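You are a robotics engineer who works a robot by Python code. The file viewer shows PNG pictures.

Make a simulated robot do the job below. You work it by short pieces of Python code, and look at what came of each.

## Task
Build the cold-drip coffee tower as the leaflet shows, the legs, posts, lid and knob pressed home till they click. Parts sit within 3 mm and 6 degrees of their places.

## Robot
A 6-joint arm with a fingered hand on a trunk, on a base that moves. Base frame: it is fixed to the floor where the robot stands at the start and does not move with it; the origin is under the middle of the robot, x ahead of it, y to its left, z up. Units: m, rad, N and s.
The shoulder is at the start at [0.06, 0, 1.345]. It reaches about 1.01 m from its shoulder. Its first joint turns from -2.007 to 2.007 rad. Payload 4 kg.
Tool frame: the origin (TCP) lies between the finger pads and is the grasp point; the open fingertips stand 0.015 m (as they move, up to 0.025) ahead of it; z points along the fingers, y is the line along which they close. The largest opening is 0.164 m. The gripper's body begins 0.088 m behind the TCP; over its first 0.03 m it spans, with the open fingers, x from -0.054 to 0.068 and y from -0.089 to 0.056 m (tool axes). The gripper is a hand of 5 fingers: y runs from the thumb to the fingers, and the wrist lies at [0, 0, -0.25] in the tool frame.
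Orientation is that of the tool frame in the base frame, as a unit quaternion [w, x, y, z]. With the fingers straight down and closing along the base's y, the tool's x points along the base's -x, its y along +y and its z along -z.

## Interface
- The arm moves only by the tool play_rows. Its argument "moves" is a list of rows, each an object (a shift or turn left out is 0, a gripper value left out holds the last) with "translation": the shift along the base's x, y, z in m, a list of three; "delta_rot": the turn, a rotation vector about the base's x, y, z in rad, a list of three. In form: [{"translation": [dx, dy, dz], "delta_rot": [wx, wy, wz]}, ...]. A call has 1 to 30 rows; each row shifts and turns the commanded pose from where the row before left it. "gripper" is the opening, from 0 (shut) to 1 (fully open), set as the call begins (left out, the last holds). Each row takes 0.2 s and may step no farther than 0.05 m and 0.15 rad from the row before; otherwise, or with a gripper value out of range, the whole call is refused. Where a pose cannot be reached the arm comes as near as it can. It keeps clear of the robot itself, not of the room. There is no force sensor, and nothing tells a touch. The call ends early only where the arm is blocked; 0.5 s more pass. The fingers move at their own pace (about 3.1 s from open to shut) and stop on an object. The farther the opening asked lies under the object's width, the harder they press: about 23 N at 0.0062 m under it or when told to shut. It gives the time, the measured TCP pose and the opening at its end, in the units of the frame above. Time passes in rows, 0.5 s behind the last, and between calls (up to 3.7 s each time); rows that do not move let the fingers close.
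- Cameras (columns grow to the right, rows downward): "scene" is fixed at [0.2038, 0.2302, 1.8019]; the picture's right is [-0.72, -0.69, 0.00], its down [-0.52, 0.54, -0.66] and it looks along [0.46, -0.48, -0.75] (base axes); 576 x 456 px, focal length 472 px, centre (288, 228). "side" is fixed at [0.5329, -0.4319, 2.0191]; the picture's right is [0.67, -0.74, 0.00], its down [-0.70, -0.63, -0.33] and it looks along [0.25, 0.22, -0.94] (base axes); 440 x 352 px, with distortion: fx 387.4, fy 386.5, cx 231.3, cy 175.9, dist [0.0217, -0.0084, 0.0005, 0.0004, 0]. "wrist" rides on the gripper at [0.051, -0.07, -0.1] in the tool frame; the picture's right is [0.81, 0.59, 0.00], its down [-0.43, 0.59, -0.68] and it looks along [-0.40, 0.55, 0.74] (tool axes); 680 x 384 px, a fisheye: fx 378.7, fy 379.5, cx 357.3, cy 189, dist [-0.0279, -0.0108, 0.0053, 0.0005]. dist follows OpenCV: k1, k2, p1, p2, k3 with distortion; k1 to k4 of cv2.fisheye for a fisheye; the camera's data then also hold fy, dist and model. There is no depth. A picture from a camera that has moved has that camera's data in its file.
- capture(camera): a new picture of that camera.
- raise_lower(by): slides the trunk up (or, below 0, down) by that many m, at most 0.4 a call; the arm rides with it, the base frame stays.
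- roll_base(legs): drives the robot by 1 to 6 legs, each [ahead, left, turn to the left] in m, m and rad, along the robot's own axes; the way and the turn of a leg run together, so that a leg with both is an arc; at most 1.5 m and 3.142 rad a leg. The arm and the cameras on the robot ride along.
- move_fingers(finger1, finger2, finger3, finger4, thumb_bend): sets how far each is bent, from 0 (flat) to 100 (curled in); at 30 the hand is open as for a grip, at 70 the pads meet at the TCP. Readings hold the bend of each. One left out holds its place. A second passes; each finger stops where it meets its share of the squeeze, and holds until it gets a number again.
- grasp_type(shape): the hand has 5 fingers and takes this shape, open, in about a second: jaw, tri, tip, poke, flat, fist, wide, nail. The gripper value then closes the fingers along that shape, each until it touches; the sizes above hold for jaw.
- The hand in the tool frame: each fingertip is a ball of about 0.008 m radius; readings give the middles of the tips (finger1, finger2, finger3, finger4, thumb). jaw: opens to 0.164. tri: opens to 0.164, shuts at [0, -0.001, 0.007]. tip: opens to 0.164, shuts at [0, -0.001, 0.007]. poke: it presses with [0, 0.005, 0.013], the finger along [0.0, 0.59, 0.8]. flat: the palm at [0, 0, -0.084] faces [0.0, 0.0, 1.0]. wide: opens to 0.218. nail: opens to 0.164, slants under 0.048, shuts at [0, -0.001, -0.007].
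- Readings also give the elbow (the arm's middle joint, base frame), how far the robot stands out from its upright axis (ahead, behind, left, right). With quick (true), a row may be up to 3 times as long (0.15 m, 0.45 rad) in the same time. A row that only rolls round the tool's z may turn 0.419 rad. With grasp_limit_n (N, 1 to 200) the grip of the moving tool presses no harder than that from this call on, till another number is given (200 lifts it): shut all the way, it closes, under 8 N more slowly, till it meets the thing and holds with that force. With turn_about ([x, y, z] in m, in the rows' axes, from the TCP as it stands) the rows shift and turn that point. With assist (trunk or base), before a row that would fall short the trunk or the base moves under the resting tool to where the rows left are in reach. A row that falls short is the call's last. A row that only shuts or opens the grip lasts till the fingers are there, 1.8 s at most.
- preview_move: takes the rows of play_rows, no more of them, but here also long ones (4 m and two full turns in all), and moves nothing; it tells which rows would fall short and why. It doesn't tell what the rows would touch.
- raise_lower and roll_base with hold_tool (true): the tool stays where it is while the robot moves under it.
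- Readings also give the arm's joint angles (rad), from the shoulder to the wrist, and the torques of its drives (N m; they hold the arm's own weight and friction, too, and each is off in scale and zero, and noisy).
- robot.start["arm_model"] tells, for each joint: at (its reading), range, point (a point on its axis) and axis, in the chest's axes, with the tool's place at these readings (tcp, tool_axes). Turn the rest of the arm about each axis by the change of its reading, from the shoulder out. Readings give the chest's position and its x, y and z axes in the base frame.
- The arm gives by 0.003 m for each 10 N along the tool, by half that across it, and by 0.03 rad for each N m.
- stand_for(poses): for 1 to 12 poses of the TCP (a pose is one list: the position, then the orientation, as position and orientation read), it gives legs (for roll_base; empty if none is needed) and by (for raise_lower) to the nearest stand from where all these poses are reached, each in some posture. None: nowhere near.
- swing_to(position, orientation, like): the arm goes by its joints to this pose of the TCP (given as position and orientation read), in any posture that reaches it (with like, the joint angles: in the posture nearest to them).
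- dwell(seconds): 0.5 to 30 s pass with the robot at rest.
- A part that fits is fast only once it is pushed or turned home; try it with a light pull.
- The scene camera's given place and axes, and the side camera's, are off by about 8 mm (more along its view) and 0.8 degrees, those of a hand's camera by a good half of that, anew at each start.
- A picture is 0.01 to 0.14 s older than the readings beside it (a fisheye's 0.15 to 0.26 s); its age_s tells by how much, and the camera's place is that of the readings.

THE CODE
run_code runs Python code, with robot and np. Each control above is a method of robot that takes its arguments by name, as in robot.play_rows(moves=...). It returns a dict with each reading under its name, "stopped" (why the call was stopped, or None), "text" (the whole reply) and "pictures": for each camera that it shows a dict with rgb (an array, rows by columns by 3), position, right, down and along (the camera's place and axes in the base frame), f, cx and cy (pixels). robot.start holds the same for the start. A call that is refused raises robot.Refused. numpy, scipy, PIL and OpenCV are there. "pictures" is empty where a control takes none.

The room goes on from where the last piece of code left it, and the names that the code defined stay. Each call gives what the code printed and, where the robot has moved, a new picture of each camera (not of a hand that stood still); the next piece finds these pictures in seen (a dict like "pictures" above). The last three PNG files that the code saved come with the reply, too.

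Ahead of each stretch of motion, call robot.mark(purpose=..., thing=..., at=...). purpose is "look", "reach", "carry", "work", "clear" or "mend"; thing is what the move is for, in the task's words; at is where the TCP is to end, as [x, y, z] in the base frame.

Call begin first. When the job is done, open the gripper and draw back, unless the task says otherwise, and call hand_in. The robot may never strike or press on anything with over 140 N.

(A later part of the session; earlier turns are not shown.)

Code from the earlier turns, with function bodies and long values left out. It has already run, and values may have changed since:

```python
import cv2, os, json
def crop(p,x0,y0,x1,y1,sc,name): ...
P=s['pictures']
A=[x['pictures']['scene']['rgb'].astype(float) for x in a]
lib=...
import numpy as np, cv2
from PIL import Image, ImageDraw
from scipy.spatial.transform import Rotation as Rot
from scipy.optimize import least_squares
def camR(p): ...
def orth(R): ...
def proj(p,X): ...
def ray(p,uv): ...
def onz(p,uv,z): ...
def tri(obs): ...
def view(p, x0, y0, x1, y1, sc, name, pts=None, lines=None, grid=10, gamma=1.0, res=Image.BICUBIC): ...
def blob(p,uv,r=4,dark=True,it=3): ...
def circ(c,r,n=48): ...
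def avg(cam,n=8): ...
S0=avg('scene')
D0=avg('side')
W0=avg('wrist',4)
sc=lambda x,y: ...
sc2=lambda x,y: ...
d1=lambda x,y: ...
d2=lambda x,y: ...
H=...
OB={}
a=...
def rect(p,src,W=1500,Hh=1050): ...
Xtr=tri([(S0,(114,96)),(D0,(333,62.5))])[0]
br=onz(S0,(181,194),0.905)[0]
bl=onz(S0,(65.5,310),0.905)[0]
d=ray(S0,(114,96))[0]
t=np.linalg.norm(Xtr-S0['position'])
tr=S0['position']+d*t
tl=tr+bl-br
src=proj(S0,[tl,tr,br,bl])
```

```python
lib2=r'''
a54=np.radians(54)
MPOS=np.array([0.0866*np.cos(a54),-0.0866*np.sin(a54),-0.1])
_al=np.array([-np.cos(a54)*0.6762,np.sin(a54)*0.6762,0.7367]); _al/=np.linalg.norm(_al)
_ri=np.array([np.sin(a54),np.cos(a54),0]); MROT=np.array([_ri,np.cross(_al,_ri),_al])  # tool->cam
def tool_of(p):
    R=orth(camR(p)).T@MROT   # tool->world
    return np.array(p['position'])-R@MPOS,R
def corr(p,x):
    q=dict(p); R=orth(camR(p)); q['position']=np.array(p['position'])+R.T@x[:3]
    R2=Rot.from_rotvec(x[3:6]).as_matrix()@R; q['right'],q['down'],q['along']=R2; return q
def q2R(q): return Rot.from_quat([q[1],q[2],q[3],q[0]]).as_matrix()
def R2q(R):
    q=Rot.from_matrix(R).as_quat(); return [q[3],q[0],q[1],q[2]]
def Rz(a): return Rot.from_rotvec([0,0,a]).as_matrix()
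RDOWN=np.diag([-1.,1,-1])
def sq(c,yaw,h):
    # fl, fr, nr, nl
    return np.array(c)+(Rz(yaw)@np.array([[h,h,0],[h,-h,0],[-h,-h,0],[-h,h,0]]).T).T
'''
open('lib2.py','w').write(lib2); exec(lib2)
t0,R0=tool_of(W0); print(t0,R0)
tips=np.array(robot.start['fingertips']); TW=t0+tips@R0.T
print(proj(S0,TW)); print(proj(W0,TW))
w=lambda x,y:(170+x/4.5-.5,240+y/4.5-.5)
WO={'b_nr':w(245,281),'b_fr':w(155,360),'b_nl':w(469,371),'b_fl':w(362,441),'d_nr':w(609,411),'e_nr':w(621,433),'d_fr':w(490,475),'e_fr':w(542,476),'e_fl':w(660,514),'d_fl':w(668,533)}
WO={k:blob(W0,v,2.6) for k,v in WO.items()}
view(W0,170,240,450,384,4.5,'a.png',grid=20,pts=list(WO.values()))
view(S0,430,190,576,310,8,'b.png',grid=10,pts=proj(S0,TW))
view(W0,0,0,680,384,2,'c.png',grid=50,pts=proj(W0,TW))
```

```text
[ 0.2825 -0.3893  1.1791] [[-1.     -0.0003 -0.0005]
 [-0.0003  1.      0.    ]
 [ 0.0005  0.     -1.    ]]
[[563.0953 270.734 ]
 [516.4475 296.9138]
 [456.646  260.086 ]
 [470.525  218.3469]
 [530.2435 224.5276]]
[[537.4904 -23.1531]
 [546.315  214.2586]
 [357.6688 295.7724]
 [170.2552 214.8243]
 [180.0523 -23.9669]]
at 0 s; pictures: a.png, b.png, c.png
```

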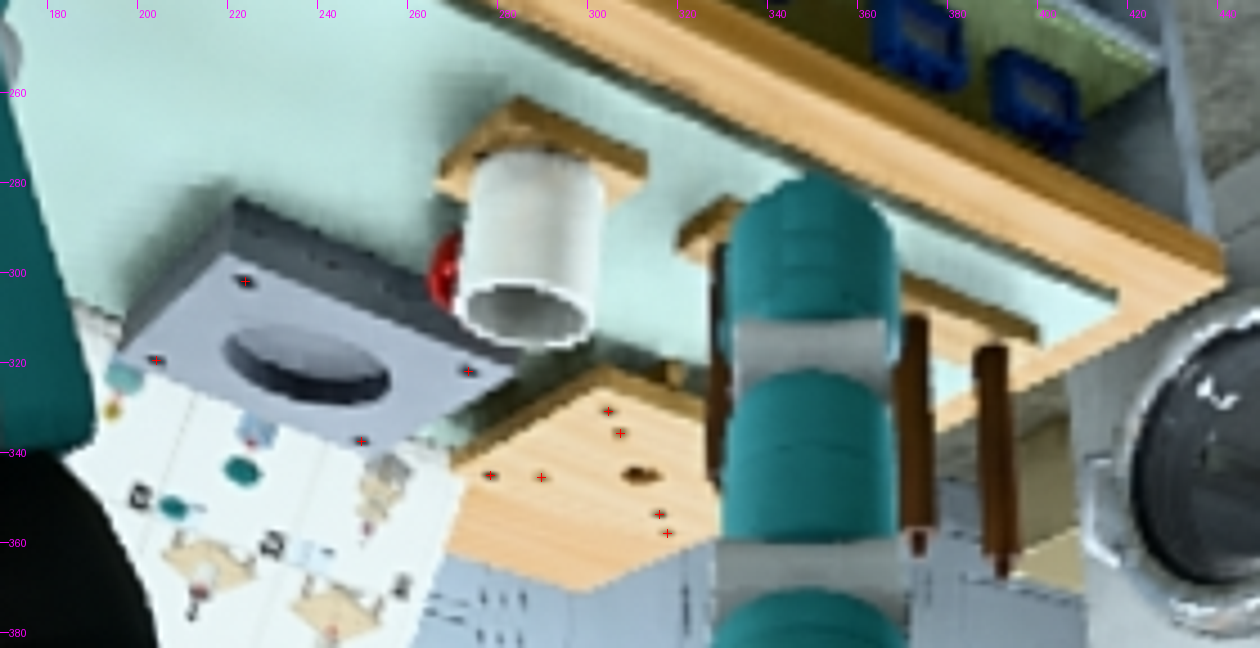

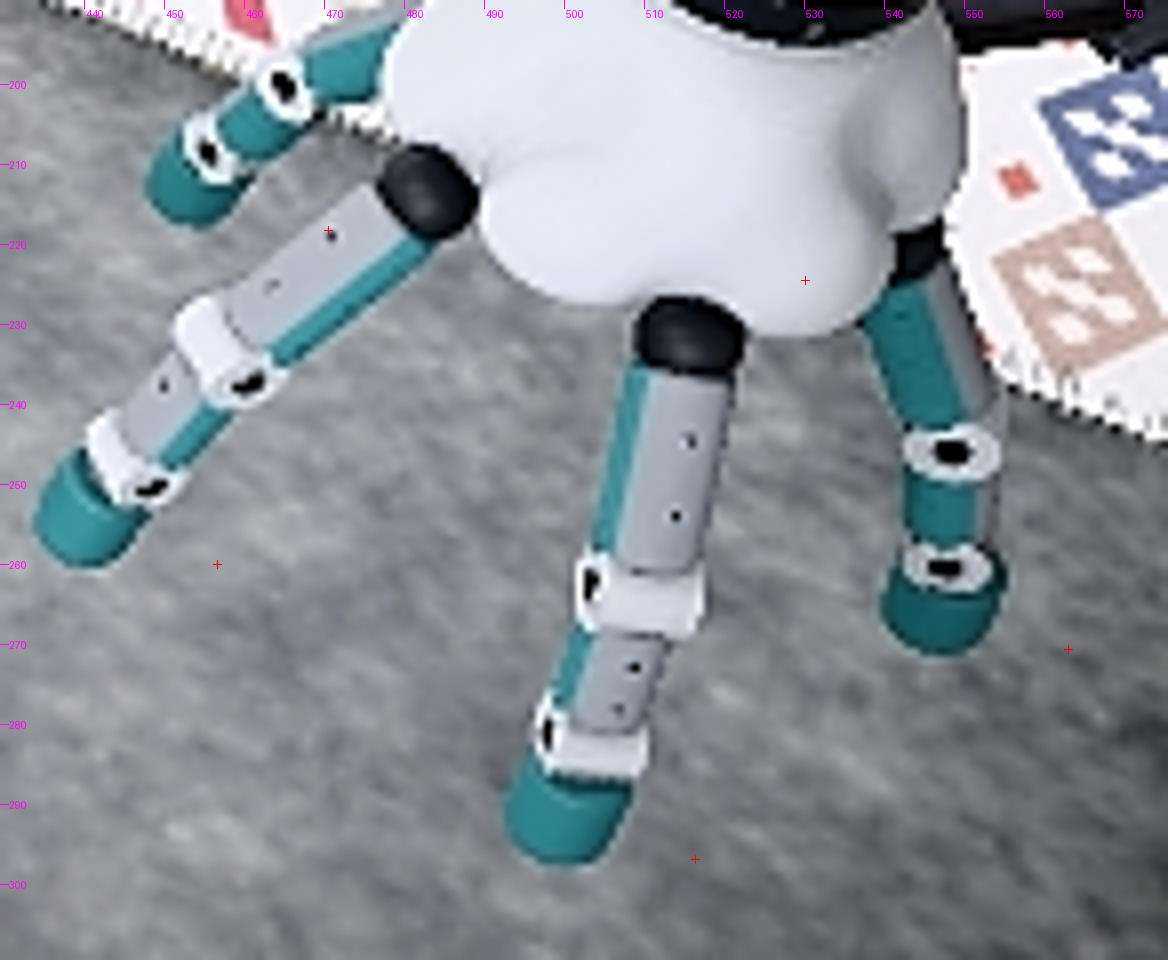

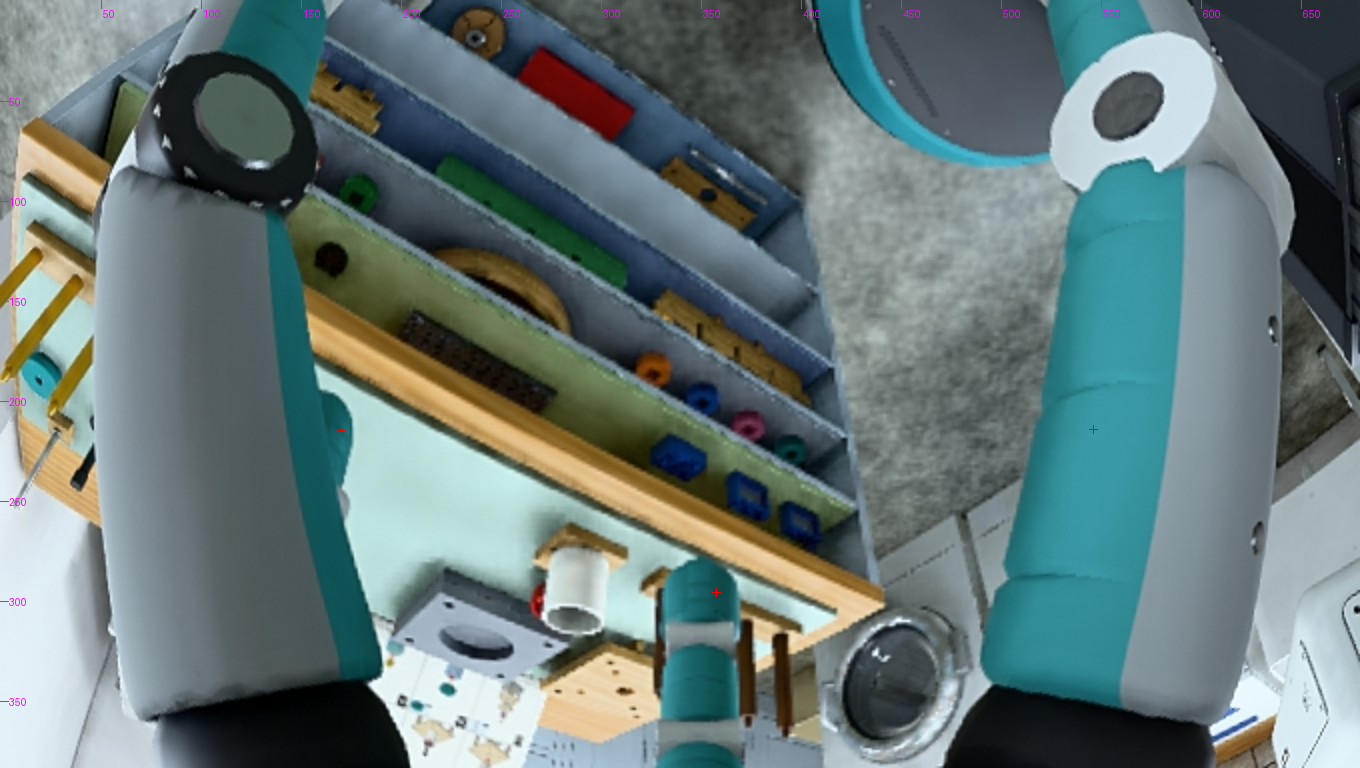

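```python
lib3=r'''
# observations: (picture, camname, pointname or ('tool',xyz) or ('world',xyz), uv, sigma)
OBS=[]
FREE={}   # free points, name -> initial xyz
SQS={}    # squares: name -> [cx,cy,cz,yaw,h(,h2)]
CAL={'scene':np.zeros(6),'side':np.zeros(6),'wrist':np.zeros(6)}
PN={}     # per wrist picture pose noise
IDX={'fl':0,'fr':1,'nr':2,'nl':3}
def getpt(n,FREE,SQS):
    if n in FREE: return FREE[n]
    a,b=n.rsplit('_',1)
    if a in SQS:
        s=SQS[a]
        return np.array(s[:3]) if b=='c' else sq(s[:3],s[3],s[4])[IDX[b]]
    if a.startswith('e'):
        s=SQS['d'+a[1:]]; return sq(s[:3],s[3],s[5])[IDX[b]]
def BA(sp=0.0003,sr=0.001,verbose=True,extra=None):
    pics=[]
    for o in OBS:
        if o[1]=='wrist' and not any(o[0] is q for q in pics): pics.append(o[0])
    fk=list(FREE); sk=list(SQS)
    x0=np.concatenate([CAL['scene'],CAL['side'],CAL['wrist']]+[np.zeros(6) for q in pics]+[FREE[k] for k in fk]+[SQS[k] for k in sk])
    groups={}
    for o in OBS: groups.setdefault(id(o[0]),[]).append(o)
    def un(x):
        C={'scene':x[:6],'side':x[6:12],'wrist':x[12:18]}; i=18; N={}
        for q in pics: N[id(q)]=x[i:i+6]; i+=6
        F={};S={}
        for k in fk: F[k]=x[i:i+3]; i+=3
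        for k in sk: n=len(SQS[k]); S[k]=x[i:i+n]; i+=n
        return C,N,F,S
    def res(x,det=False):
        C,N,F,S=un(x); r=[]; D=[]
        for g,L in groups.items():
            p=L[0][0]; c=L[0][1]; q=corr(p,C[c]); qn=corr(q,N[g]) if c=='wrist' else q
            X=[]; 
            for o in L:
                if isinstance(o[2],str): X.append(getpt(o[2],F,S))
                elif o[2][0]=='world': X.append(o[2][1])
                else:
                    t,R=tool_of(p); X.append(t+R@o[2][1])
            U=proj(qn,X)
            for j,o in enumerate(L):
                if not isinstance(o[2],str) and o[2][0]=='tool': U[j]=proj(q,X[j])[0]
            E=U-np.array([o[3] for o in L]); r.append((E/np.array([o[4] for o in L])[:,None]).ravel())
            if det: D.append((c,p.get('name'),[(o[2] if isinstance(o[2],str) else o[2][0],np.round(e,2).tolist()) for o,e in zip(L,E)],np.sqrt((E**2).mean())))
        for c in ('scene','side'): r.append(C[c]/np.array([.006,.006,.012,.012,.012,.012]))
        r.append(C['wrist']/np.array([.003,.003,.005,.006,.006,.006]))
        for k in N: r.append(N[k]/np.array([sp]*3+[sr]*3))
        if extra: r.append(np.array(extra(F,S)))
        return D if det else np.concatenate(r)
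    sol=least_squares(res,x0,x_scale=0.001,loss='soft_l1',f_scale=2.0)
    C,N,F,S=un(sol.x); CAL.update(C); FREE.update(F); SQS.update(S); PN.update(N)
    cov=np.linalg.pinv(sol.jac.T@sol.jac); sd=un(np.sqrt(np.diag(cov)))
    if verbose:
        print('cost',sol.cost)
        for c in C: print(c,C[c],sd[0][c])
        for k in S: print(k,S[k],sd[3][k])
        if verbose>1:
            for k in F: print(k,F[k],sd[2][k])
        for d in res(sol.x,True):
            print(d[0],d[1],'rms %.2f'%d[3],[e for e in d[2] if np.hypot(*e[1])>0.7], np.round(N[id([q for q in pics if q.get('name')==d[1]][0])]*1000,2) if d[0]=='wrist' else '')
def cam(p):
    c='wrist' if p.get('model')=='fisheye' else ('side' if p.get('model')=='radial' else 'scene')
    return corr(p,CAL[c])
'''
open('lib3.py','w').write(lib3); exec(lib3)
S0['name']='S0';D0['name']='D0';W0['name']='W0'
for k,(a,b) in OB.items():
    OBS.append((S0,'scene',k,a,0.2)); OBS.append((D0,'side',k,b,0.2))
for k,a in WO.items(): OBS.append((W0,'wrist',k,a,0.3))
OBS.append((W0,'wrist','lid',blob(W0,(19.5,187.5),2.5),0.6))
for i,uv in zip([0,1,2,3],[(547,264.3),(500,291),(440,254),(453.5,212)]): OBS.append((S0,'scene',('world',TW[i]),np.array(uv),1.0))
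OBS.append((W0,'wrist',('tool',tips[2]),np.array([350,296.]),1.5))
FREE['lid']=np.array([0.97,-0.55,0.915])
SQS['b']=np.array([0.863,-0.016,0.93,0.25,0.058]); SQS['d']=np.array([0.81,0.167,0.93,0.25,0.058,0.038]); SQS['u']=np.array([0.95,-0.255,0.91,0.41,0.038])
BA(verbose=2)
```

```text
cost 13.508465169744914
scene [ 0.011   0.0039  0.004   0.0062 -0.0193 -0.0035] [0.0045 0.0028 0.0061 0.0031 0.0045 0.0039]
side [ 0.0027  0.0036  0.0068  0.0044  0.0003 -0.0003] [0.0044 0.0049 0.0059 0.0046 0.0042 0.0047]
wrist [ 0.0032 -0.0002  0.0025  0.0036 -0.0057 -0.0059] [0.0012 0.0011 0.0025 0.0031 0.0041 0.0042]
b [ 0.8498 -0.031   0.9225  0.2422  0.0577] [0.0048 0.004  0.0034 0.0052 0.0005]
d [0.7998 0.1526 0.9183 0.2459 0.0576 0.0378] [0.0048 0.0049 0.0036 0.005  0.0005 0.0003]
u [ 0.9346 -0.2693  0.9028  0.4013  0.0378] [0.0055 0.0035 0.0037 0.0064 0.0003]
lid [ 0.9532 -0.5632  0.9069] [0.0061 0.0041 0.0042]
scene S0 rms 0.36 [('world', [-1.16, 0.04]), ('world', [0.83, 0.29]), ('world', [1.44, 0.75])] 
side D0 rms 0.06 [] 
wrist W0 rms 0.14 [] [ 0.02 -0.    0.01  0.09 -0.12 -0.16]
at 0 s; pictures: none, as the robot has not moved
```

```python
view(S0,115,280,245,435,8,'a.png',grid=10,gamma=0.7)
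view(D0,78,135,190,210,11,'b.png',grid=10,gamma=0.7)
view(S0,235,108,350,240,9,'c.png',grid=10,gamma=0.7)
```

```text
at 0 s; pictures: a.png, b.png, c.png
```

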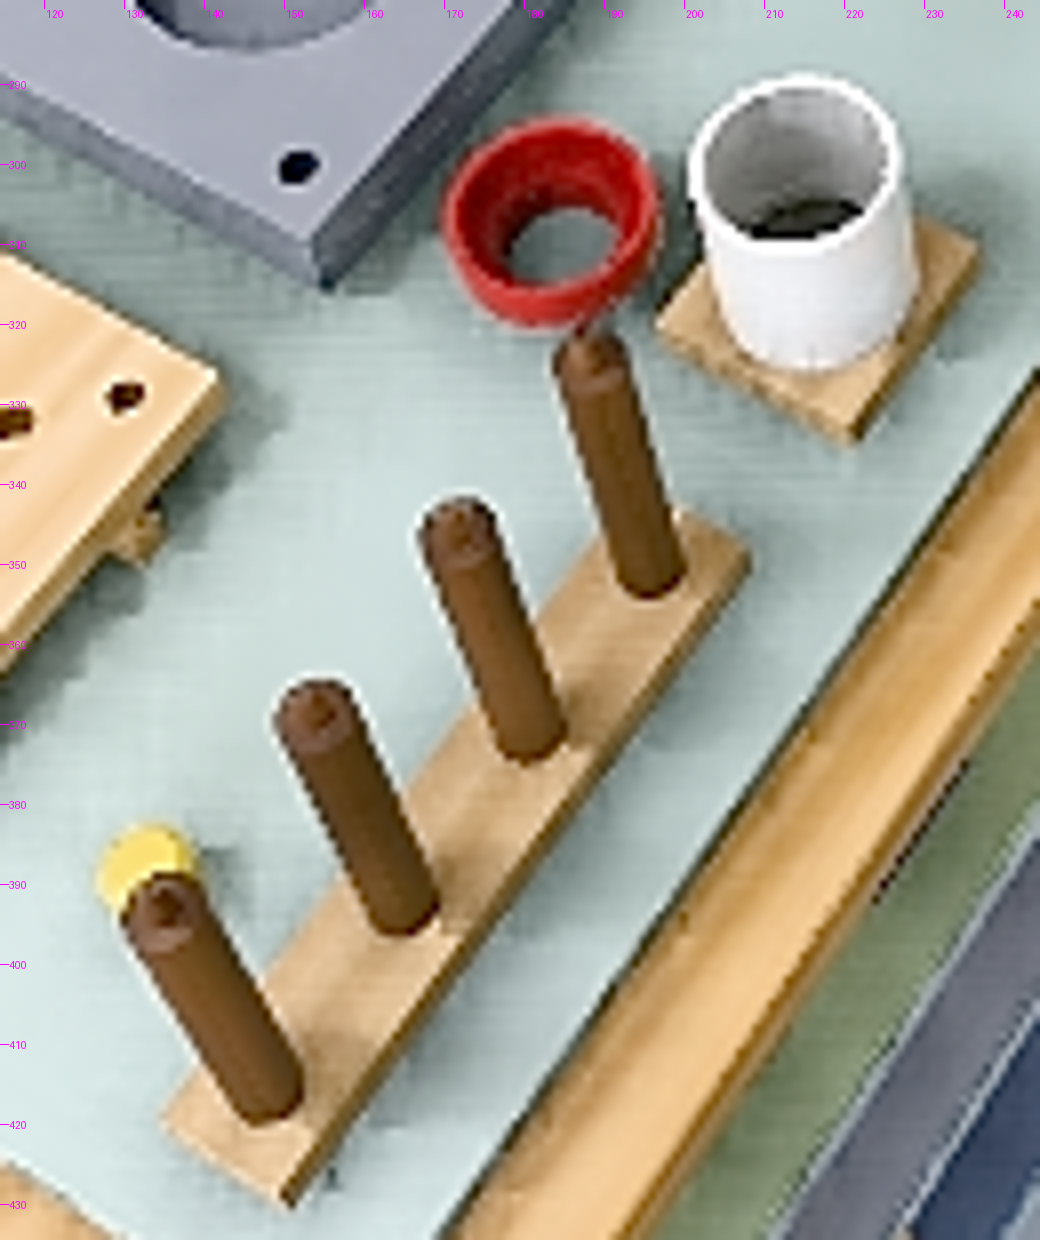

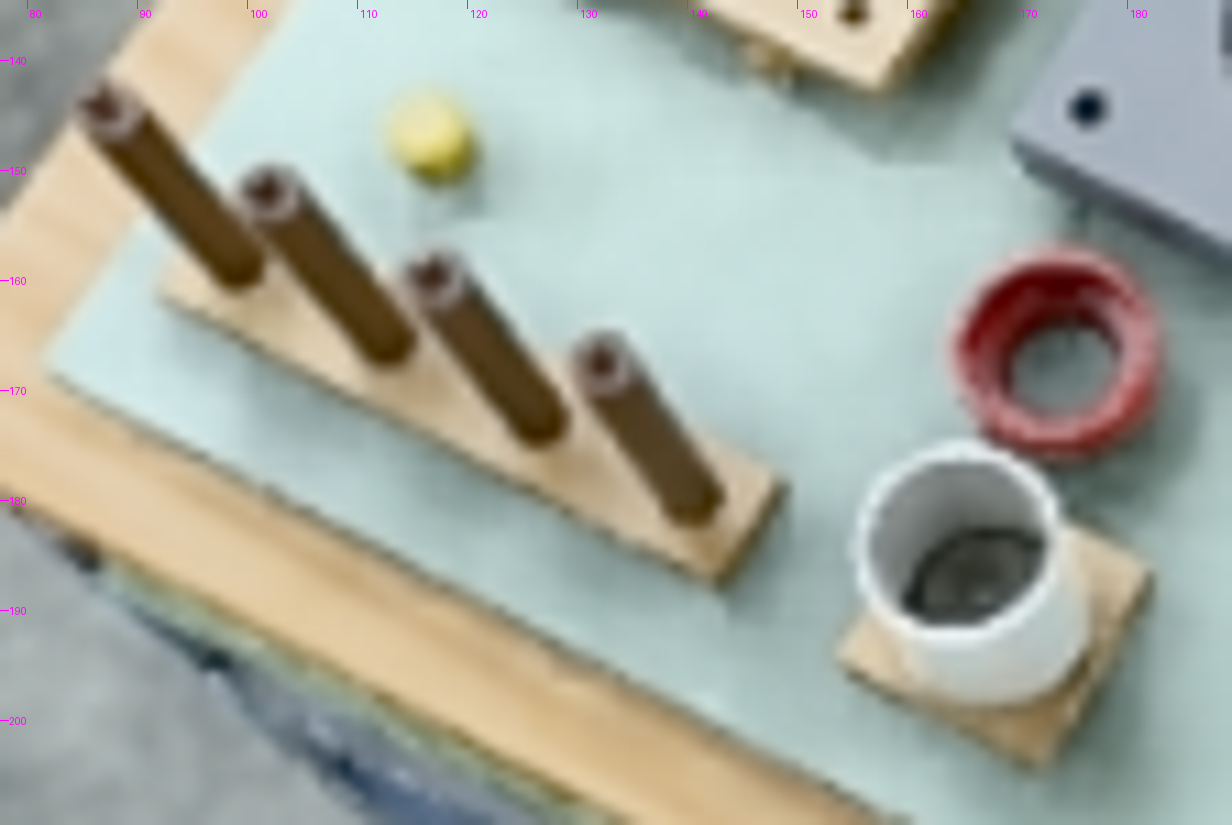

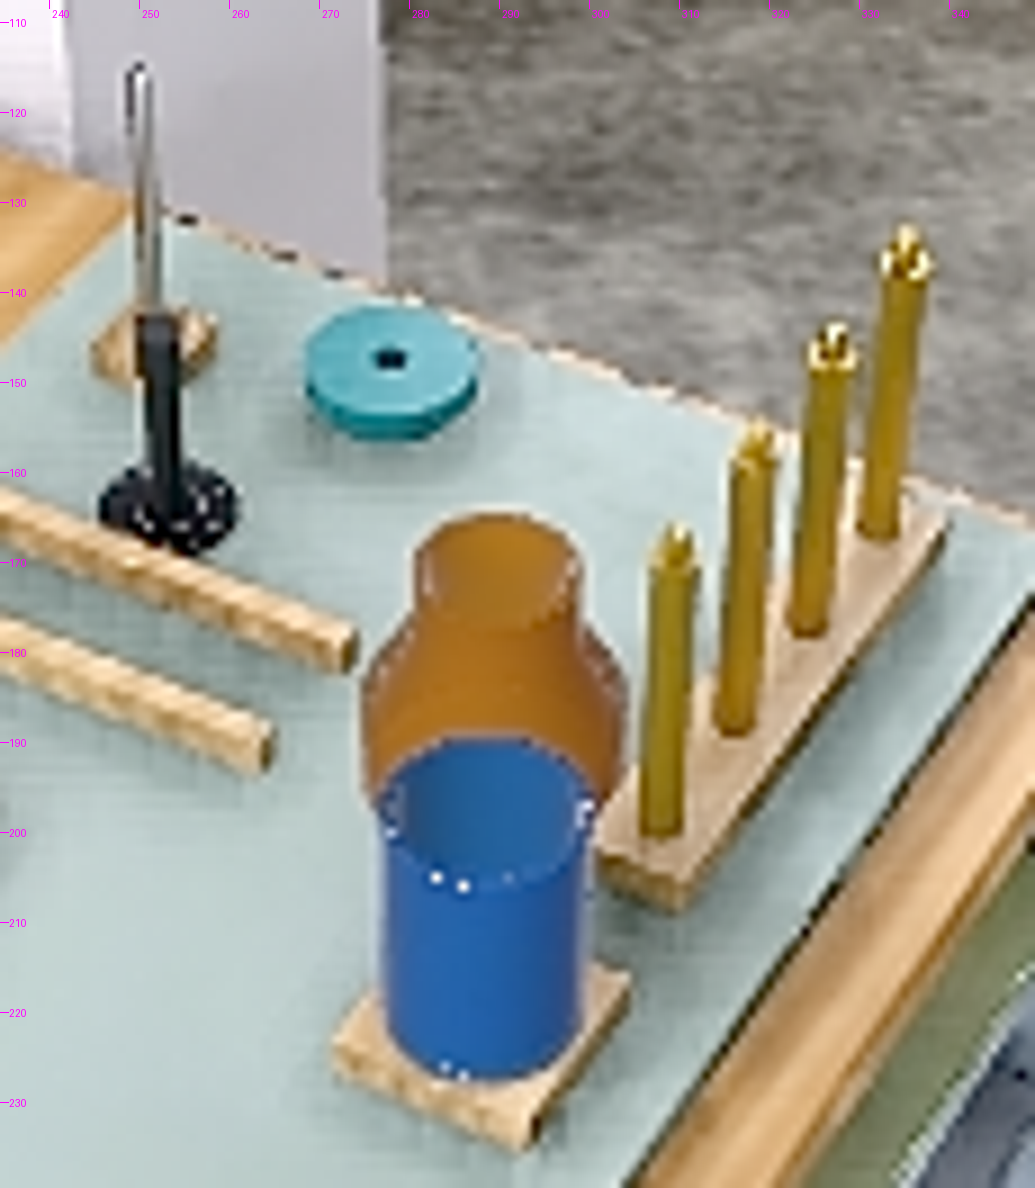

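```python
Sa=lambda x,y:(115+x/8-.5,280+y/8-.5); Db=lambda x,y:(78+x/11-.5,135+y/11-.5); Sc=lambda x,y:(235+x/9-.5,108+y/9-.5)
M={
'leg1top':(Sa(592,358),Db(606,364)),'leg2top':(Sa(459,533),Db(437,279)),'leg3top':(Sa(316,716),Db(272,194)),'leg4top':(Sa(163,911),Db(112,111)),
'leg1bot':(Sa(648,567),Db(692,497)),'leg2bot':(Sa(529,729),Db(538,417)),'leg3bot':(Sa(402,900),Db(386,338)),'leg4bot':(Sa(265,1087),Db(234,262)),
'cuptop':(Sa(798,164),Db(960,543)),'cupbot':(Sa(817,285),Db(997,605)),'funtop':(Sa(553,210),Db(1057,350)),'funbot':(Sa(566,255),Db(1068,375)),
'knobtop':(Sa(146,865),Db(428,128)),
'rack_nl':(Sa(289,1193),Db(160,291)),'rack_nr':(Sa(750,553),Db(717,580)),
'base_nl':(Sa(312,233),Db(1014,140)),
'post1top':(Sc(674,560),d2(404,707)),'post2top':(Sc(753,456),d2(511,762)),'post3top':(Sc(831,358),d2(620,818)),'post4top':(Sc(906,264),d2(731,876)),
'post1bot':(Sc(661,822),d2(368,742)),'post2bot':(Sc(736,720),d2(467,789)),'post3bot':(Sc(808,622),d2(565,840)),'post4bot':(Sc(877,527),d2(665,893)),
'tanktop':(Sc(487,812),d2(219,601)),'tankbot':(Sc(483,1010),d2(207,630)),'cartop':(Sc(498,572),d2(446,613)),
'plutop':(Sc(157,322),d2(686,383)),'plubot':(Sc(168,508),d2(646,424)),'rodtop':(Sc(138,68),d2(872,343)),'rodbot':(Sc(153,335),d2(802,402)),
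'mat_nr':(sc2(1097,387),d2(698,1034)),'bench_nr':(sc2(1172,398),d2(704,1128)),'mat_nl':(sc(473,1122),d1(135,592)),'mat_fl':(sc(41,843),d1(490,77)),
}
Sx,Dx=cam(S0),cam(D0); G={}
for k,(a,b) in M.items():
    X,e=tri([(Sx,a),(Dx,b)]); G[k]=X; print(k,X,e)
```

```text
leg1top [0.6295 0.0167 1.0091] [array([-0.17, -0.06]), array([-0.02,  0.12])]
leg2top [0.617  0.0656 1.0081] [array([-0.2 , -0.06]), array([-0.02,  0.13])]
leg3top [0.605  0.1141 1.0078] [array([-0.2 , -0.06]), array([-0.02,  0.12])]
leg4top [0.5934 0.1624 1.0069] [array([-0.15, -0.05]), array([-0.01,  0.09])]
leg1bot [0.6287 0.0178 0.9056] [array([0.1 , 0.03]), array([ 0.01, -0.07])]
leg2bot [0.6165 0.066  0.906 ] [array([0.02, 0.01]), array([ 0.  , -0.01])]
leg3bot [0.6044 0.114  0.9066] [array([-0.02, -0.  ]), array([-0.  ,  0.01])]
leg4bot [0.5918 0.1626 0.9062] [array([0.11, 0.03]), array([ 0.01, -0.07])]
cuptop [ 0.6603 -0.0672  0.9639] [array([-0.33, -0.11]), array([-0.04,  0.25])]
cupbot [ 0.6615 -0.0663  0.9037] [array([-0.44, -0.14]), array([-0.06,  0.33])]
funtop [ 0.7242 -0.0297  0.9146] [array([-0.01, -0.  ]), array([-0.  ,  0.01])]
funbot [ 0.7243 -0.0293  0.8921] [array([-0.25, -0.08]), array([-0.03,  0.18])]
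knobtop [0.6549 0.1509 0.9088] [array([-0.05, -0.01]), array([-0.  ,  0.03])]
rack_nl [0.5716 0.1734 0.901 ] [array([-0.51, -0.15]), array([-0.05,  0.31])]
rack_nr [ 0.6162 -0.0032  0.9007] [array([-0.41, -0.13]), array([-0.06,  0.29])]
base_nl [0.7599 0.0207 0.9222] [array([0.27, 0.09]), array([ 0.02, -0.19])]
post1top [ 0.7505 -0.4655  1.0081] [array([-0.05, -0.01]), array([-0.01,  0.05])]
post2top [ 0.7627 -0.5134  1.0087] [array([0., 0.]), array([ 0., -0.])]
post3top [ 0.7745 -0.5616  1.0091] [array([-0.1 , -0.03]), array([-0.02,  0.11])]
post4top [ 0.7861 -0.6099  1.0096] [array([-0.16, -0.04]), array([-0.03,  0.17])]
post1bot [ 0.7491 -0.466   0.9057] [array([0.13, 0.04]), array([ 0.02, -0.13])]
post2bot [ 0.7624 -0.5142  0.9051] [array([-0.17, -0.05]), array([-0.03,  0.17])]
post3bot [ 0.7743 -0.5619  0.9057] [array([-0.17, -0.05]), array([-0.03,  0.18])]
post4bot [ 0.786  -0.6099  0.9066] [array([-0.08, -0.02]), array([-0.01,  0.08])]
tanktop [ 0.7375 -0.376   0.9837] [array([-0.05, -0.02]), array([-0.01,  0.05])]
tankbot [ 0.7385 -0.3764  0.9034] [array([-0.22, -0.07]), array([-0.04,  0.2 ])]
cartop [ 0.8034 -0.4537  0.9779] [array([0.49, 0.16]), array([ 0.08, -0.49])]
plutop [ 0.9627 -0.4706  0.9704] [array([-0.01, -0.  ]), array([-0.  ,  0.01])]
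plubot [ 0.9634 -0.4711  0.8949] [array([-0.07, -0.03]), array([-0.01,  0.07])]
rodtop [ 1.0175 -0.5194  1.0106] [array([0.3 , 0.12]), array([ 0.05, -0.33])]
rodbot [ 1.0203 -0.5208  0.9039] [array([0.05, 0.02]), array([ 0.01, -0.06])]
mat_nr [ 0.7506 -0.6619  0.8839] [array([-0.2 , -0.05]), array([-0.03,  0.22])]
bench_nr [ 0.7225 -0.6885  0.8765] [array([0.35, 0.07]), array([ 0.06, -0.39])]
mat_nl [0.5365 0.1864 0.8876] [array([0.11, 0.03]), array([ 0.01, -0.06])]
mat_fl [0.8708 0.272  0.8887] [array([0.04, 0.01]), array([ 0.  , -0.03])]
at 0 s; pictures: none, as the robot has not moved
```

```python
YB=np.radians(14.0); nB=np.array([np.cos(YB),np.sin(YB),0]); tB=np.array([-np.sin(YB),np.cos(YB),0])
def uv_(p): return np.array([p@nB,p@tB,p[2]])
def Rt(psi): return Rz(np.radians(psi))@RDOWN
q14=R2q(Rt(14)); print(q14)
pts=[[0.593,0.163,1.0],[0.80,0.153,0.91],[1.02,-0.52,1.0],[1.02,-0.52,1.12],[0.953,-0.563,0.9],[0.85,-0.031,1.38],[0.786,-0.61,1.0],[0.935,-0.269,0.9],[0.892,0.039,1.0],[0.655,0.151,0.9]]
r=robot.stand_for(poses=[list(p)+list(map(float,q14)) for p in pts]); print(r['text'])
for n,uv,z in [('floor corner',(338,322),0.0),('floor2',(255,455),0.0),('shelf1',(355,205),0.75),('chair',(527,352),0.03)]: print(n,uv_(onz(Sx,uv,z)[0]))
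print(uv_(G['bench_nr']),uv_(onz(Dx,(66,172),0.885)[0]))
print(uv_(tri([(Sx,(114,96)),(Dx,(333,62.5))])[0]), uv_(tri([(Sx,(65.5,310)),(Dx,(180,95))])[0]),uv_(tri([(Sx,(181,194)),(Dx,(294.5,148.5))])[0]))
view(S0,250,150,576,456,3.5,'a.png',grid=20,gamma=0.7)
view(D0,0,150,360,352,3.5,'b.png',grid=20,gamma=0.7)
```

```text
[np.float64(0.0), np.float64(-0.12186934340514748), np.float64(0.992546151641322), np.float64(0.0)]
legs: None
by: None
floor corner [ 0.5362 -0.8507  0.    ]
floor2 [ 0.5675 -0.2195  0.    ]
shelf1 [ 0.5409 -0.8216  0.75  ]
chair [-0.1985 -1.0856  0.03  ]
[ 0.5344 -0.8429  0.8765] [0.5325 0.0885 0.885 ]
[ 1.085  -0.4987  1.1421] [ 0.9344 -0.0817  0.8794] [ 0.9358 -0.5008  0.8801]
at 0 s; pictures: scene, wrist, side, a.png, b.png
```

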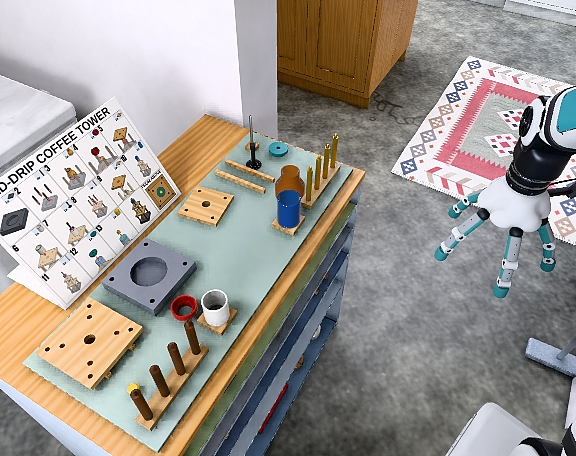

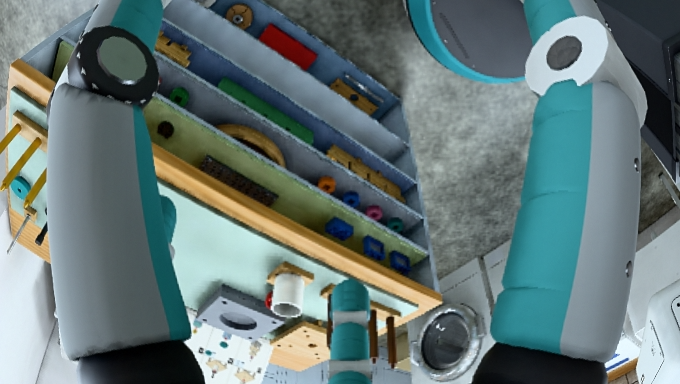

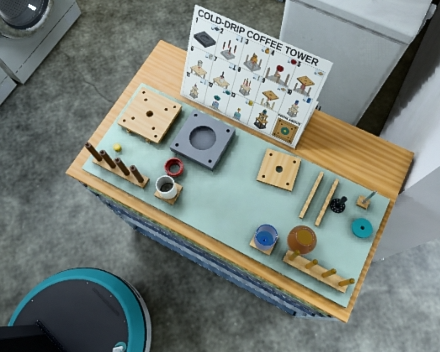

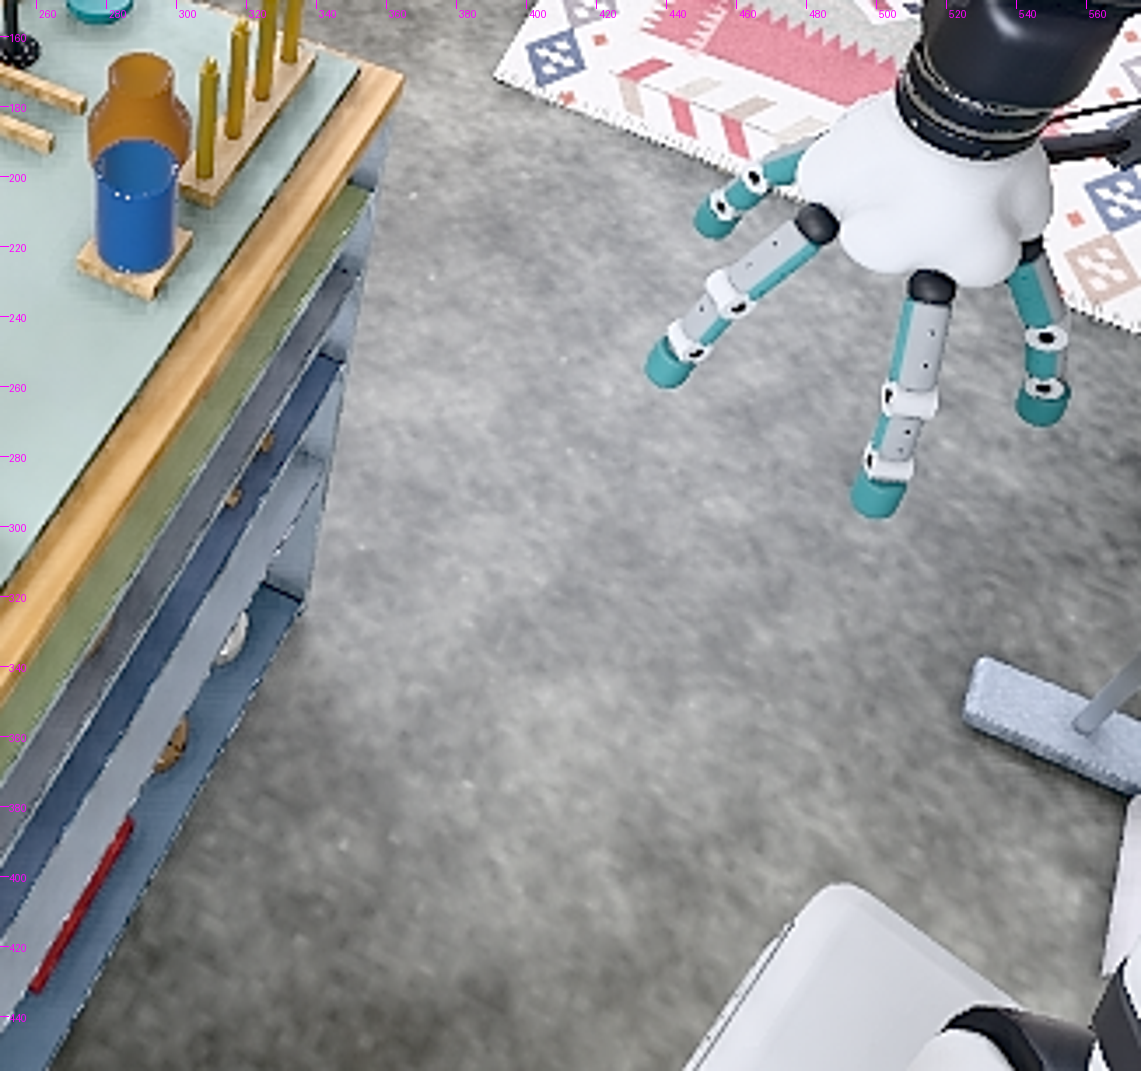

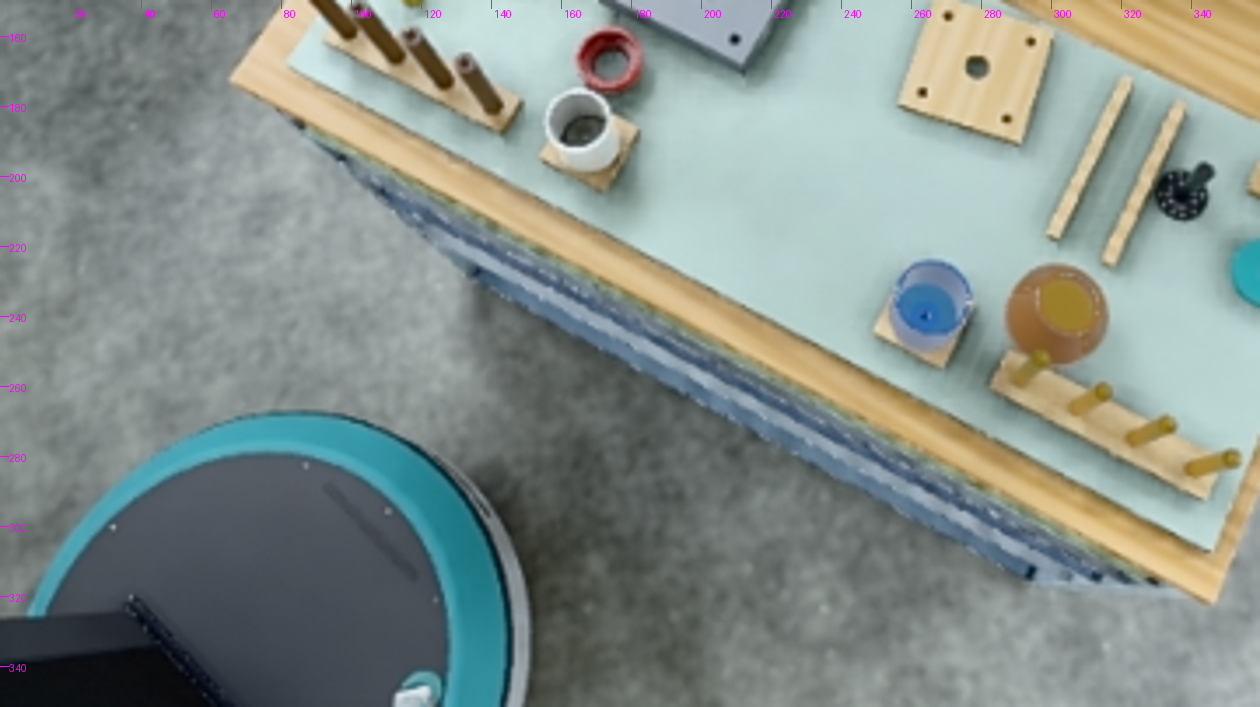

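```python
def sf(pts,psi=14):
    r=robot.stand_for(poses=[list(map(float,p))+list(map(float,R2q(Rt(psi)))) for p in pts]); return r.get('legs'),r.get('by')
print(sf([pts[i] for i in [0,1,2,3,4,6,7,8,9]]))
print(sf([pts[i] for i in [0,1,8,9]]))
print(sf([pts[i] for i in [2,3,4,6,7,8]]))
print(sf([pts[i] for i in [5]]))
print(sf([pts[i] for i in [2,5]]))
print(sf([pts[i] for i in [1,2]]))
def reach(p,base,hz=1.345):
    sh=np.array([base[0]+0.0594*np.cos(base[2]),base[1]+0.0594*np.sin(base[2]),hz]); w=np.array(p)+[0,0,.25]-sh
    r=np.hypot(*w[:2]); d=np.hypot(r,w[2]); a,b=.355,.406
    if d>a+b: return None
    el=np.arctan2(w[2],r); A=np.arccos((a*a+d*d-b*b)/(2*a*d)); B=np.arccos((b*b+d*d-a*a)/(2*b*d))
    fa=np.pi/2-(el-B); return round(d,3), 'q6 %.2f'%(np.pi-fa-0.096),'q1 %.2f'%(-(np.arctan2(w[1],w[0])-base[2])),'q2 %.2f'%(np.pi/2-el-A-0.11)
bp=0.185*nB-0.41*tB; base=(bp[0],bp[1],YB); print(base)
for p in pts: print(p,reach(p,base),reach(p,base,1.42))
```

```text
([[0.3, -0.375, 0.0]], -0.1)
([[0.225, -0.075, 0.0]], 0.0)
([[0.3, -0.375, 0.0]], -0.1)
([[0.225, -0.075, 0.0]], 0.1)
([[0.3, -0.375, 0.0]], 0.1)
([[0.3, -0.375, 0.0]], -0.1)
(np.float64(0.2786926865569231), np.float64(-0.35306569708722), np.float64(0.24434609527920614))
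[0.593, 0.163, 1.0] (np.float64(0.571), 'q6 0.64', 'q1 -0.85', 'q2 0.85') (np.float64(0.589), 'q6 0.55', 'q1 -0.85', 'q2 1.01')
[0.8, 0.153, 0.91] (np.float64(0.701), 'q6 0.83', 'q1 -0.57', 'q2 1.30') (np.float64(0.724), 'q6 0.82', 'q1 -0.57', 'q2 1.49')
[1.02, -0.52, 1.0] (np.float64(0.714), 'q6 1.01', 'q1 0.50', 'q2 1.21') (np.float64(0.727), 'q6 0.96', 'q1 0.50', 'q2 1.38')
[1.02, -0.52, 1.12] (np.float64(0.708), 'q6 1.16', 'q1 0.50', 'q2 1.02') (np.float64(0.709), 'q6 1.06', 'q1 0.50', 'q2 1.13')
[0.953, -0.563, 0.9] (np.float64(0.685), 'q6 0.77', 'q1 0.59', 'q2 1.26') (np.float64(0.71), 'q6 0.74', 'q1 0.59', 'q2 1.45')
[0.85, -0.031, 1.38] (np.float64(0.663), 'q6 1.44', 'q1 -0.30', 'q2 0.46') (np.float64(0.635), 'q6 1.27', 'q1 -0.30', 'q2 0.49')
[0.786, -0.61, 1.0] (np.float64(0.534), 'q6 0.57', 'q1 0.79', 'q2 0.78') (np.float64(0.552), 'q6 0.46', 'q1 0.79', 'q2 0.95')
[0.935, -0.269, 0.9] (np.float64(0.633), 'q6 0.62', 'q1 0.13', 'q2 1.14') (np.float64(0.66), 'q6 0.57', 'q1 0.13', 'q2 1.32')
[0.892, 0.039, 1.0] (np.float64(0.679), 'q6 0.90', 'q1 -0.35', 'q2 1.10') (np.float64(0.693), 'q6 0.83', 'q1 -0.35', 'q2 1.25')
[0.655, 0.151, 0.9] (np.float64(0.616), 'q6 0.57', 'q1 -0.75', 'q2 1.10') (np.float64(0.644), 'q6 0.52', 'q1 -0.75', 'q2 1.29')
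at 0 s; pictures: scene, wrist, side
```

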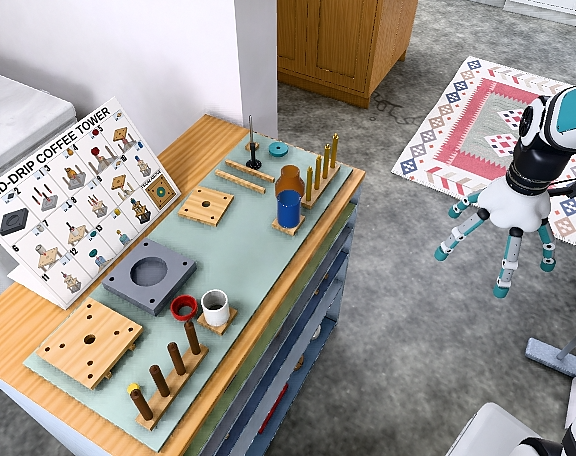

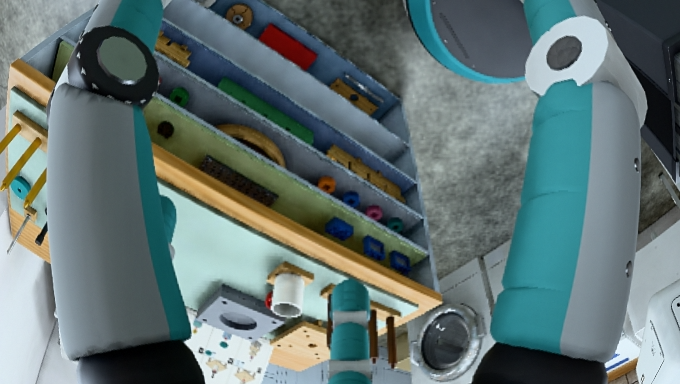

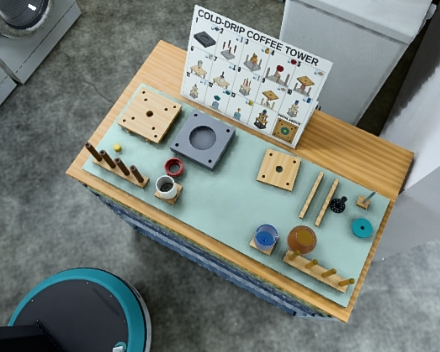

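```python
LOG=[]
def show(r):
    print({k:r[k] for k in ['stopped','time_s','position','orientation','finger_gap','bend','robot x, y, heading','chest position','joint angles','joint torques'] if k in r})
robot.mark(purpose='reach',thing='first leg',at=[0.563,-0.739,1.179])
r=robot.roll_base(legs=[[0.28,-0.35,0.0]]); LOG.append(r); show(r)
W1=avg('wrist',3); W1['name']='W1'; print(tool_of(W1))
```

```text
{'stopped': None, 'time_s': 2.8, 'position': [0.5578, -0.7369, 1.179], 'orientation': [-0.001, 0.0, 1.0, -0.002], 'finger_gap': 0.164, 'bend': [30.0, 30.0, 30.0, 30.0, 30.0], 'robot x, y, heading': [0.2723, -0.3491, 0.002], 'chest position': [0.2757, -0.3488, 1.3452], 'joint angles': [1.049, 0.255, 0.0, 2.068, 0.0, 0.819, -2.62], 'joint torques': [-0.58, -15.21, -0.32, -8.76, 0.05, 0.06, -0.12]}
(array([ 0.5566, -0.7376,  1.1793]), array([[-1.    , -0.003 , -0.0013],
       [-0.003 ,  1.    ,  0.0009],
       [ 0.0013,  0.0009, -1.    ]]))
at 3 s; pictures: scene, wrist, side
```

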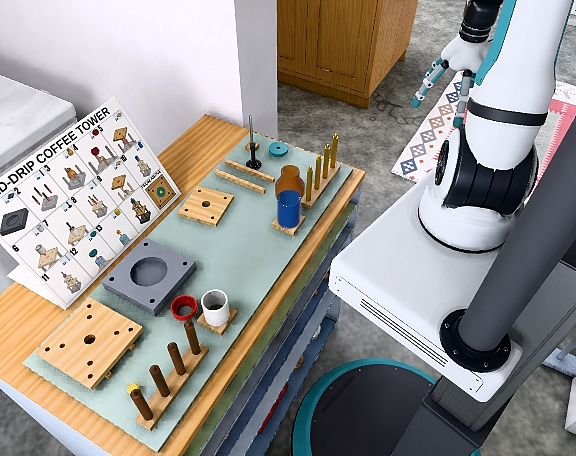

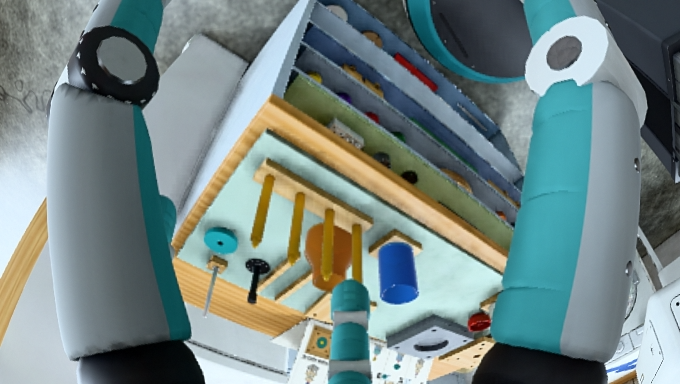

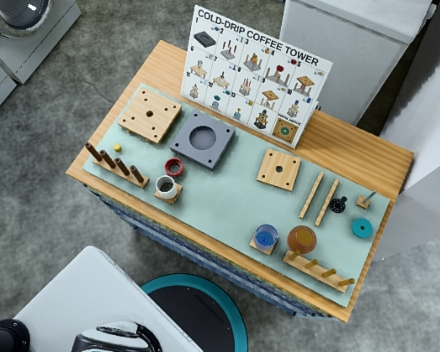

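```python
S1=avg('scene',3); D1=avg('side',3); S1['name']='S1'; D1['name']='D1'
X,e=tri([(cam(S1),(331,272)),(cam(D1),(82,247))]); print(X,e, onz(cam(S1),(425,181),X[2]))
print(r['text'])
lib4=r'''
from scipy.spatial.transform import Slerp
from scipy.interpolate import PchipInterpolator
def mkrows(p0,R0,wps,v=0.04,w=0.12,ease=True,rr=0.03):
    # wps: list of (p,R or None); polyline with rounded corners, eased at both ends
    Ps=[np.array(p0,float)]; Rs=[R0]
    for p,R in wps: Ps.append(np.array(p,float)); Rs.append(Rs[-1] if R is None else R)
    pts=[Ps[0]]; par=[0.0]
    for i in range(1,len(Ps)):
        a,b=Ps[i-1],Ps[i]; L=np.linalg.norm(b-a)
        if i<len(Ps)-1 and L>1e-6 and np.linalg.norm(Ps[i+1]-b)>1e-6:
            c=Ps[i+1]; L2=np.linalg.norm(c-b); r_=rr[i-1] if hasattr(rr,'__len__') else rr
            r1=min(r_,L*0.5); r2=min(r_,L2*0.5); A=b+(a-b)*r1/L; C=b+(c-b)*r2/L2
            for t in np.linspace(0,1,9):
                pts.append((1-t)**2*A+2*t*(1-t)*b+t*t*C); par.append(i-r1/L*(1-t)**2+r2/L2*t*t)
        else: pts.append(b); par.append(float(i))
    pts=np.array(pts); par=np.array(par); sl=Slerp(np.arange(len(Ps)),Rot.from_matrix(np.array(Rs)))
    u=np.linspace(0,len(Ps)-1,400); Pd=np.stack([np.interp(u,par,pts[:,k]) for k in range(3)],1); Rd=sl(u)
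    dp=np.linalg.norm(np.diff(Pd,axis=0),axis=1); da=(Rd[1:]*Rd[:-1].inv()).magnitude()
    c=np.concatenate([[0],np.cumsum(np.maximum(dp/v,da/w)+1e-9)]); T=c[-1]
    if ease and T>1.5:
        n=int(np.ceil(T+1.0)); wt=np.ones(n); wt[0]=0.55; wt[-1]=0.45
    else: n=max(1,int(np.ceil(T-1e-3))); wt=np.ones(n)
    s=np.concatenate([[0],np.cumsum(wt)])/wt.sum()*T; uu=np.clip(np.interp(s,c,u),0,len(Ps)-1); uu[-1]=len(Ps)-1
    Pk=np.stack([np.interp(uu,par,pts[:,k]) for k in range(3)],1); Rk=sl(uu)
    return [{'translation':[float(x) for x in Pk[i+1]-Pk[i]],'delta_rot':[float(x) for x in (Rk[i+1]*Rk[i].inv()).as_rotvec()]} for i in range(n)],Ps[-1],Rs[-1]
def go(wps,v=0.04,w=0.12,hold=0,rr=0.03,ease=True,pre=0,quiet=False,**kw):
    rows,p,R=mkrows(CMD['p'],CMD['R'],wps,v,w,ease,rr) if wps else ([],CMD['p'],CMD['R'])
    Z={'translation':[0,0,0],'delta_rot':[0,0,0]}
    rows=[Z]*pre+rows+[Z]*hold
    while rows:
        r=robot.play_rows(moves=rows[:30],**kw); rows=rows[30:]
        if r['stopped']: print('STOPPED',r['stopped']); print(r['text']); break
    CMD['p']=p; CMD['R']=R; r['cmd']=(p.copy(),R.copy()); LOG.append(r)
    if not quiet: rep(r)
    return r
def rep(r):
    p,R=CMD['p'],CMD['R']; e=Rot.from_matrix(q2R(r['orientation'])@R.T).as_rotvec()
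    s='t %.1f cmd %s read-cmd %s rot %s gap %.4f'%(r['time_s'],p,np.round((np.array(r['position'])-p)*1000,1),np.round(e*1000,1),r['finger_gap'])
    if 'wrist' in r['pictures']:
        t,Rw=tool_of(r['pictures']['wrist']); s+=' | cam-cmd %s rot %s'%(np.round((t-p)*1000,1),np.round(Rot.from_matrix(Rw@R.T).as_rotvec()*1000,1))
    print(s); print('   bend',r['bend'],'tq',r['joint torques'],'q',r['joint angles'],'chest',r['chest position'])
def prev(wps,**k):
    rows,p,R=mkrows(CMD['p'],CMD['R'],wps,**k); print(len(rows),robot.preview_move(moves=rows[:30])['text'])
PICS={}
def snap(name,cams=('wrist',),n=3):
    out=[]
    for c in cams:
        p=avg(c,n); nm={'wrist':'W','scene':'S','side':'D'}[c]+name; p['name']=nm; p['cmd']=(CMD['p'].copy(),CMD['R'].copy()); p['read']=LOG[-1]; PICS[nm]=p; out.append(p)
    if 'wrist' in cams:
        t,Rw=tool_of(out[list(cams).index('wrist')]); print('   snap',name,'cam-cmd',np.round((t-CMD['p'])*1000,1),'rot',np.round(Rot.from_matrix(Rw@CMD['R'].T).as_rotvec()*1000,1))
    return out[0] if len(out)==1 else out
'''
open('lib4.py','w').write(lib4); exec(lib4)
t,R=tool_of(W1); CMD={'p':t.copy(),'R':Rz(0.003)@RDOWN}
prev([([0.76,-0.6,1.16],Rt(6)),([0.80,-0.35,1.14],Rt(14)),([0.78,-0.1,1.12],None),([0.629,0.017,1.08],None)],rr=0.1,v=0.048)
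view(W1,180,130,520,384,4,'a.png',grid=20)
```

```text
[ 0.4244 -0.1287  1.2244] [array([0.64, 0.16]), array([ 0.16, -0.48])] [[ 0.4304 -0.396   1.2244]]
time_s: 2.8
position: [0.5578, -0.7369, 1.179]
orientation: [-0.001, 0.0, 1.0, -0.002]
finger_gap: 0.164
shape: jaw
bend: [30.0, 30.0, 30.0, 30.0, 30.0]
fingertips: [[0.0855, -0.028, 0.0065], [0.0535, 0.0727, 0.0072], [-0.0528, 0.073, 0.0074], [-0.0841, -0.0279, 0.0064], [0.0006, -0.0896, 0.0075]]
joint angles: [1.049, 0.255, 0.0, 2.068, 0.0, 0.819, -2.62]
joint torques: [-0.58, -15.21, -0.32, -8.76, 0.05, 0.06, -0.12]
elbow: [0.3976, -0.4601, 1.6784]
trunk travel left (down, up): [-0.873, 0.117]
robot x, y, heading: [0.2723, -0.3491, 0.002]
stands out: [0.38, 0.321, 0.308, 0.487]
chest position: [0.2757, -0.3488, 1.3452]
chest axes: [[1.0, 0.0, 0.0], [0.0, 1.0, -0.0002], [0.0, 0.0002, 1.0]]
21 every row is in reach
fingertips at the last pose, as now bent (base frame): [[0.555, -0.03, 1.073], [0.562, 0.075, 1.073], [0.665, 0.101, 1.073], [0.72, 0.01, 1.073], [0.653, -0.07, 1.073]]
at 3 s; pictures: scene, wrist, side, a.png
```

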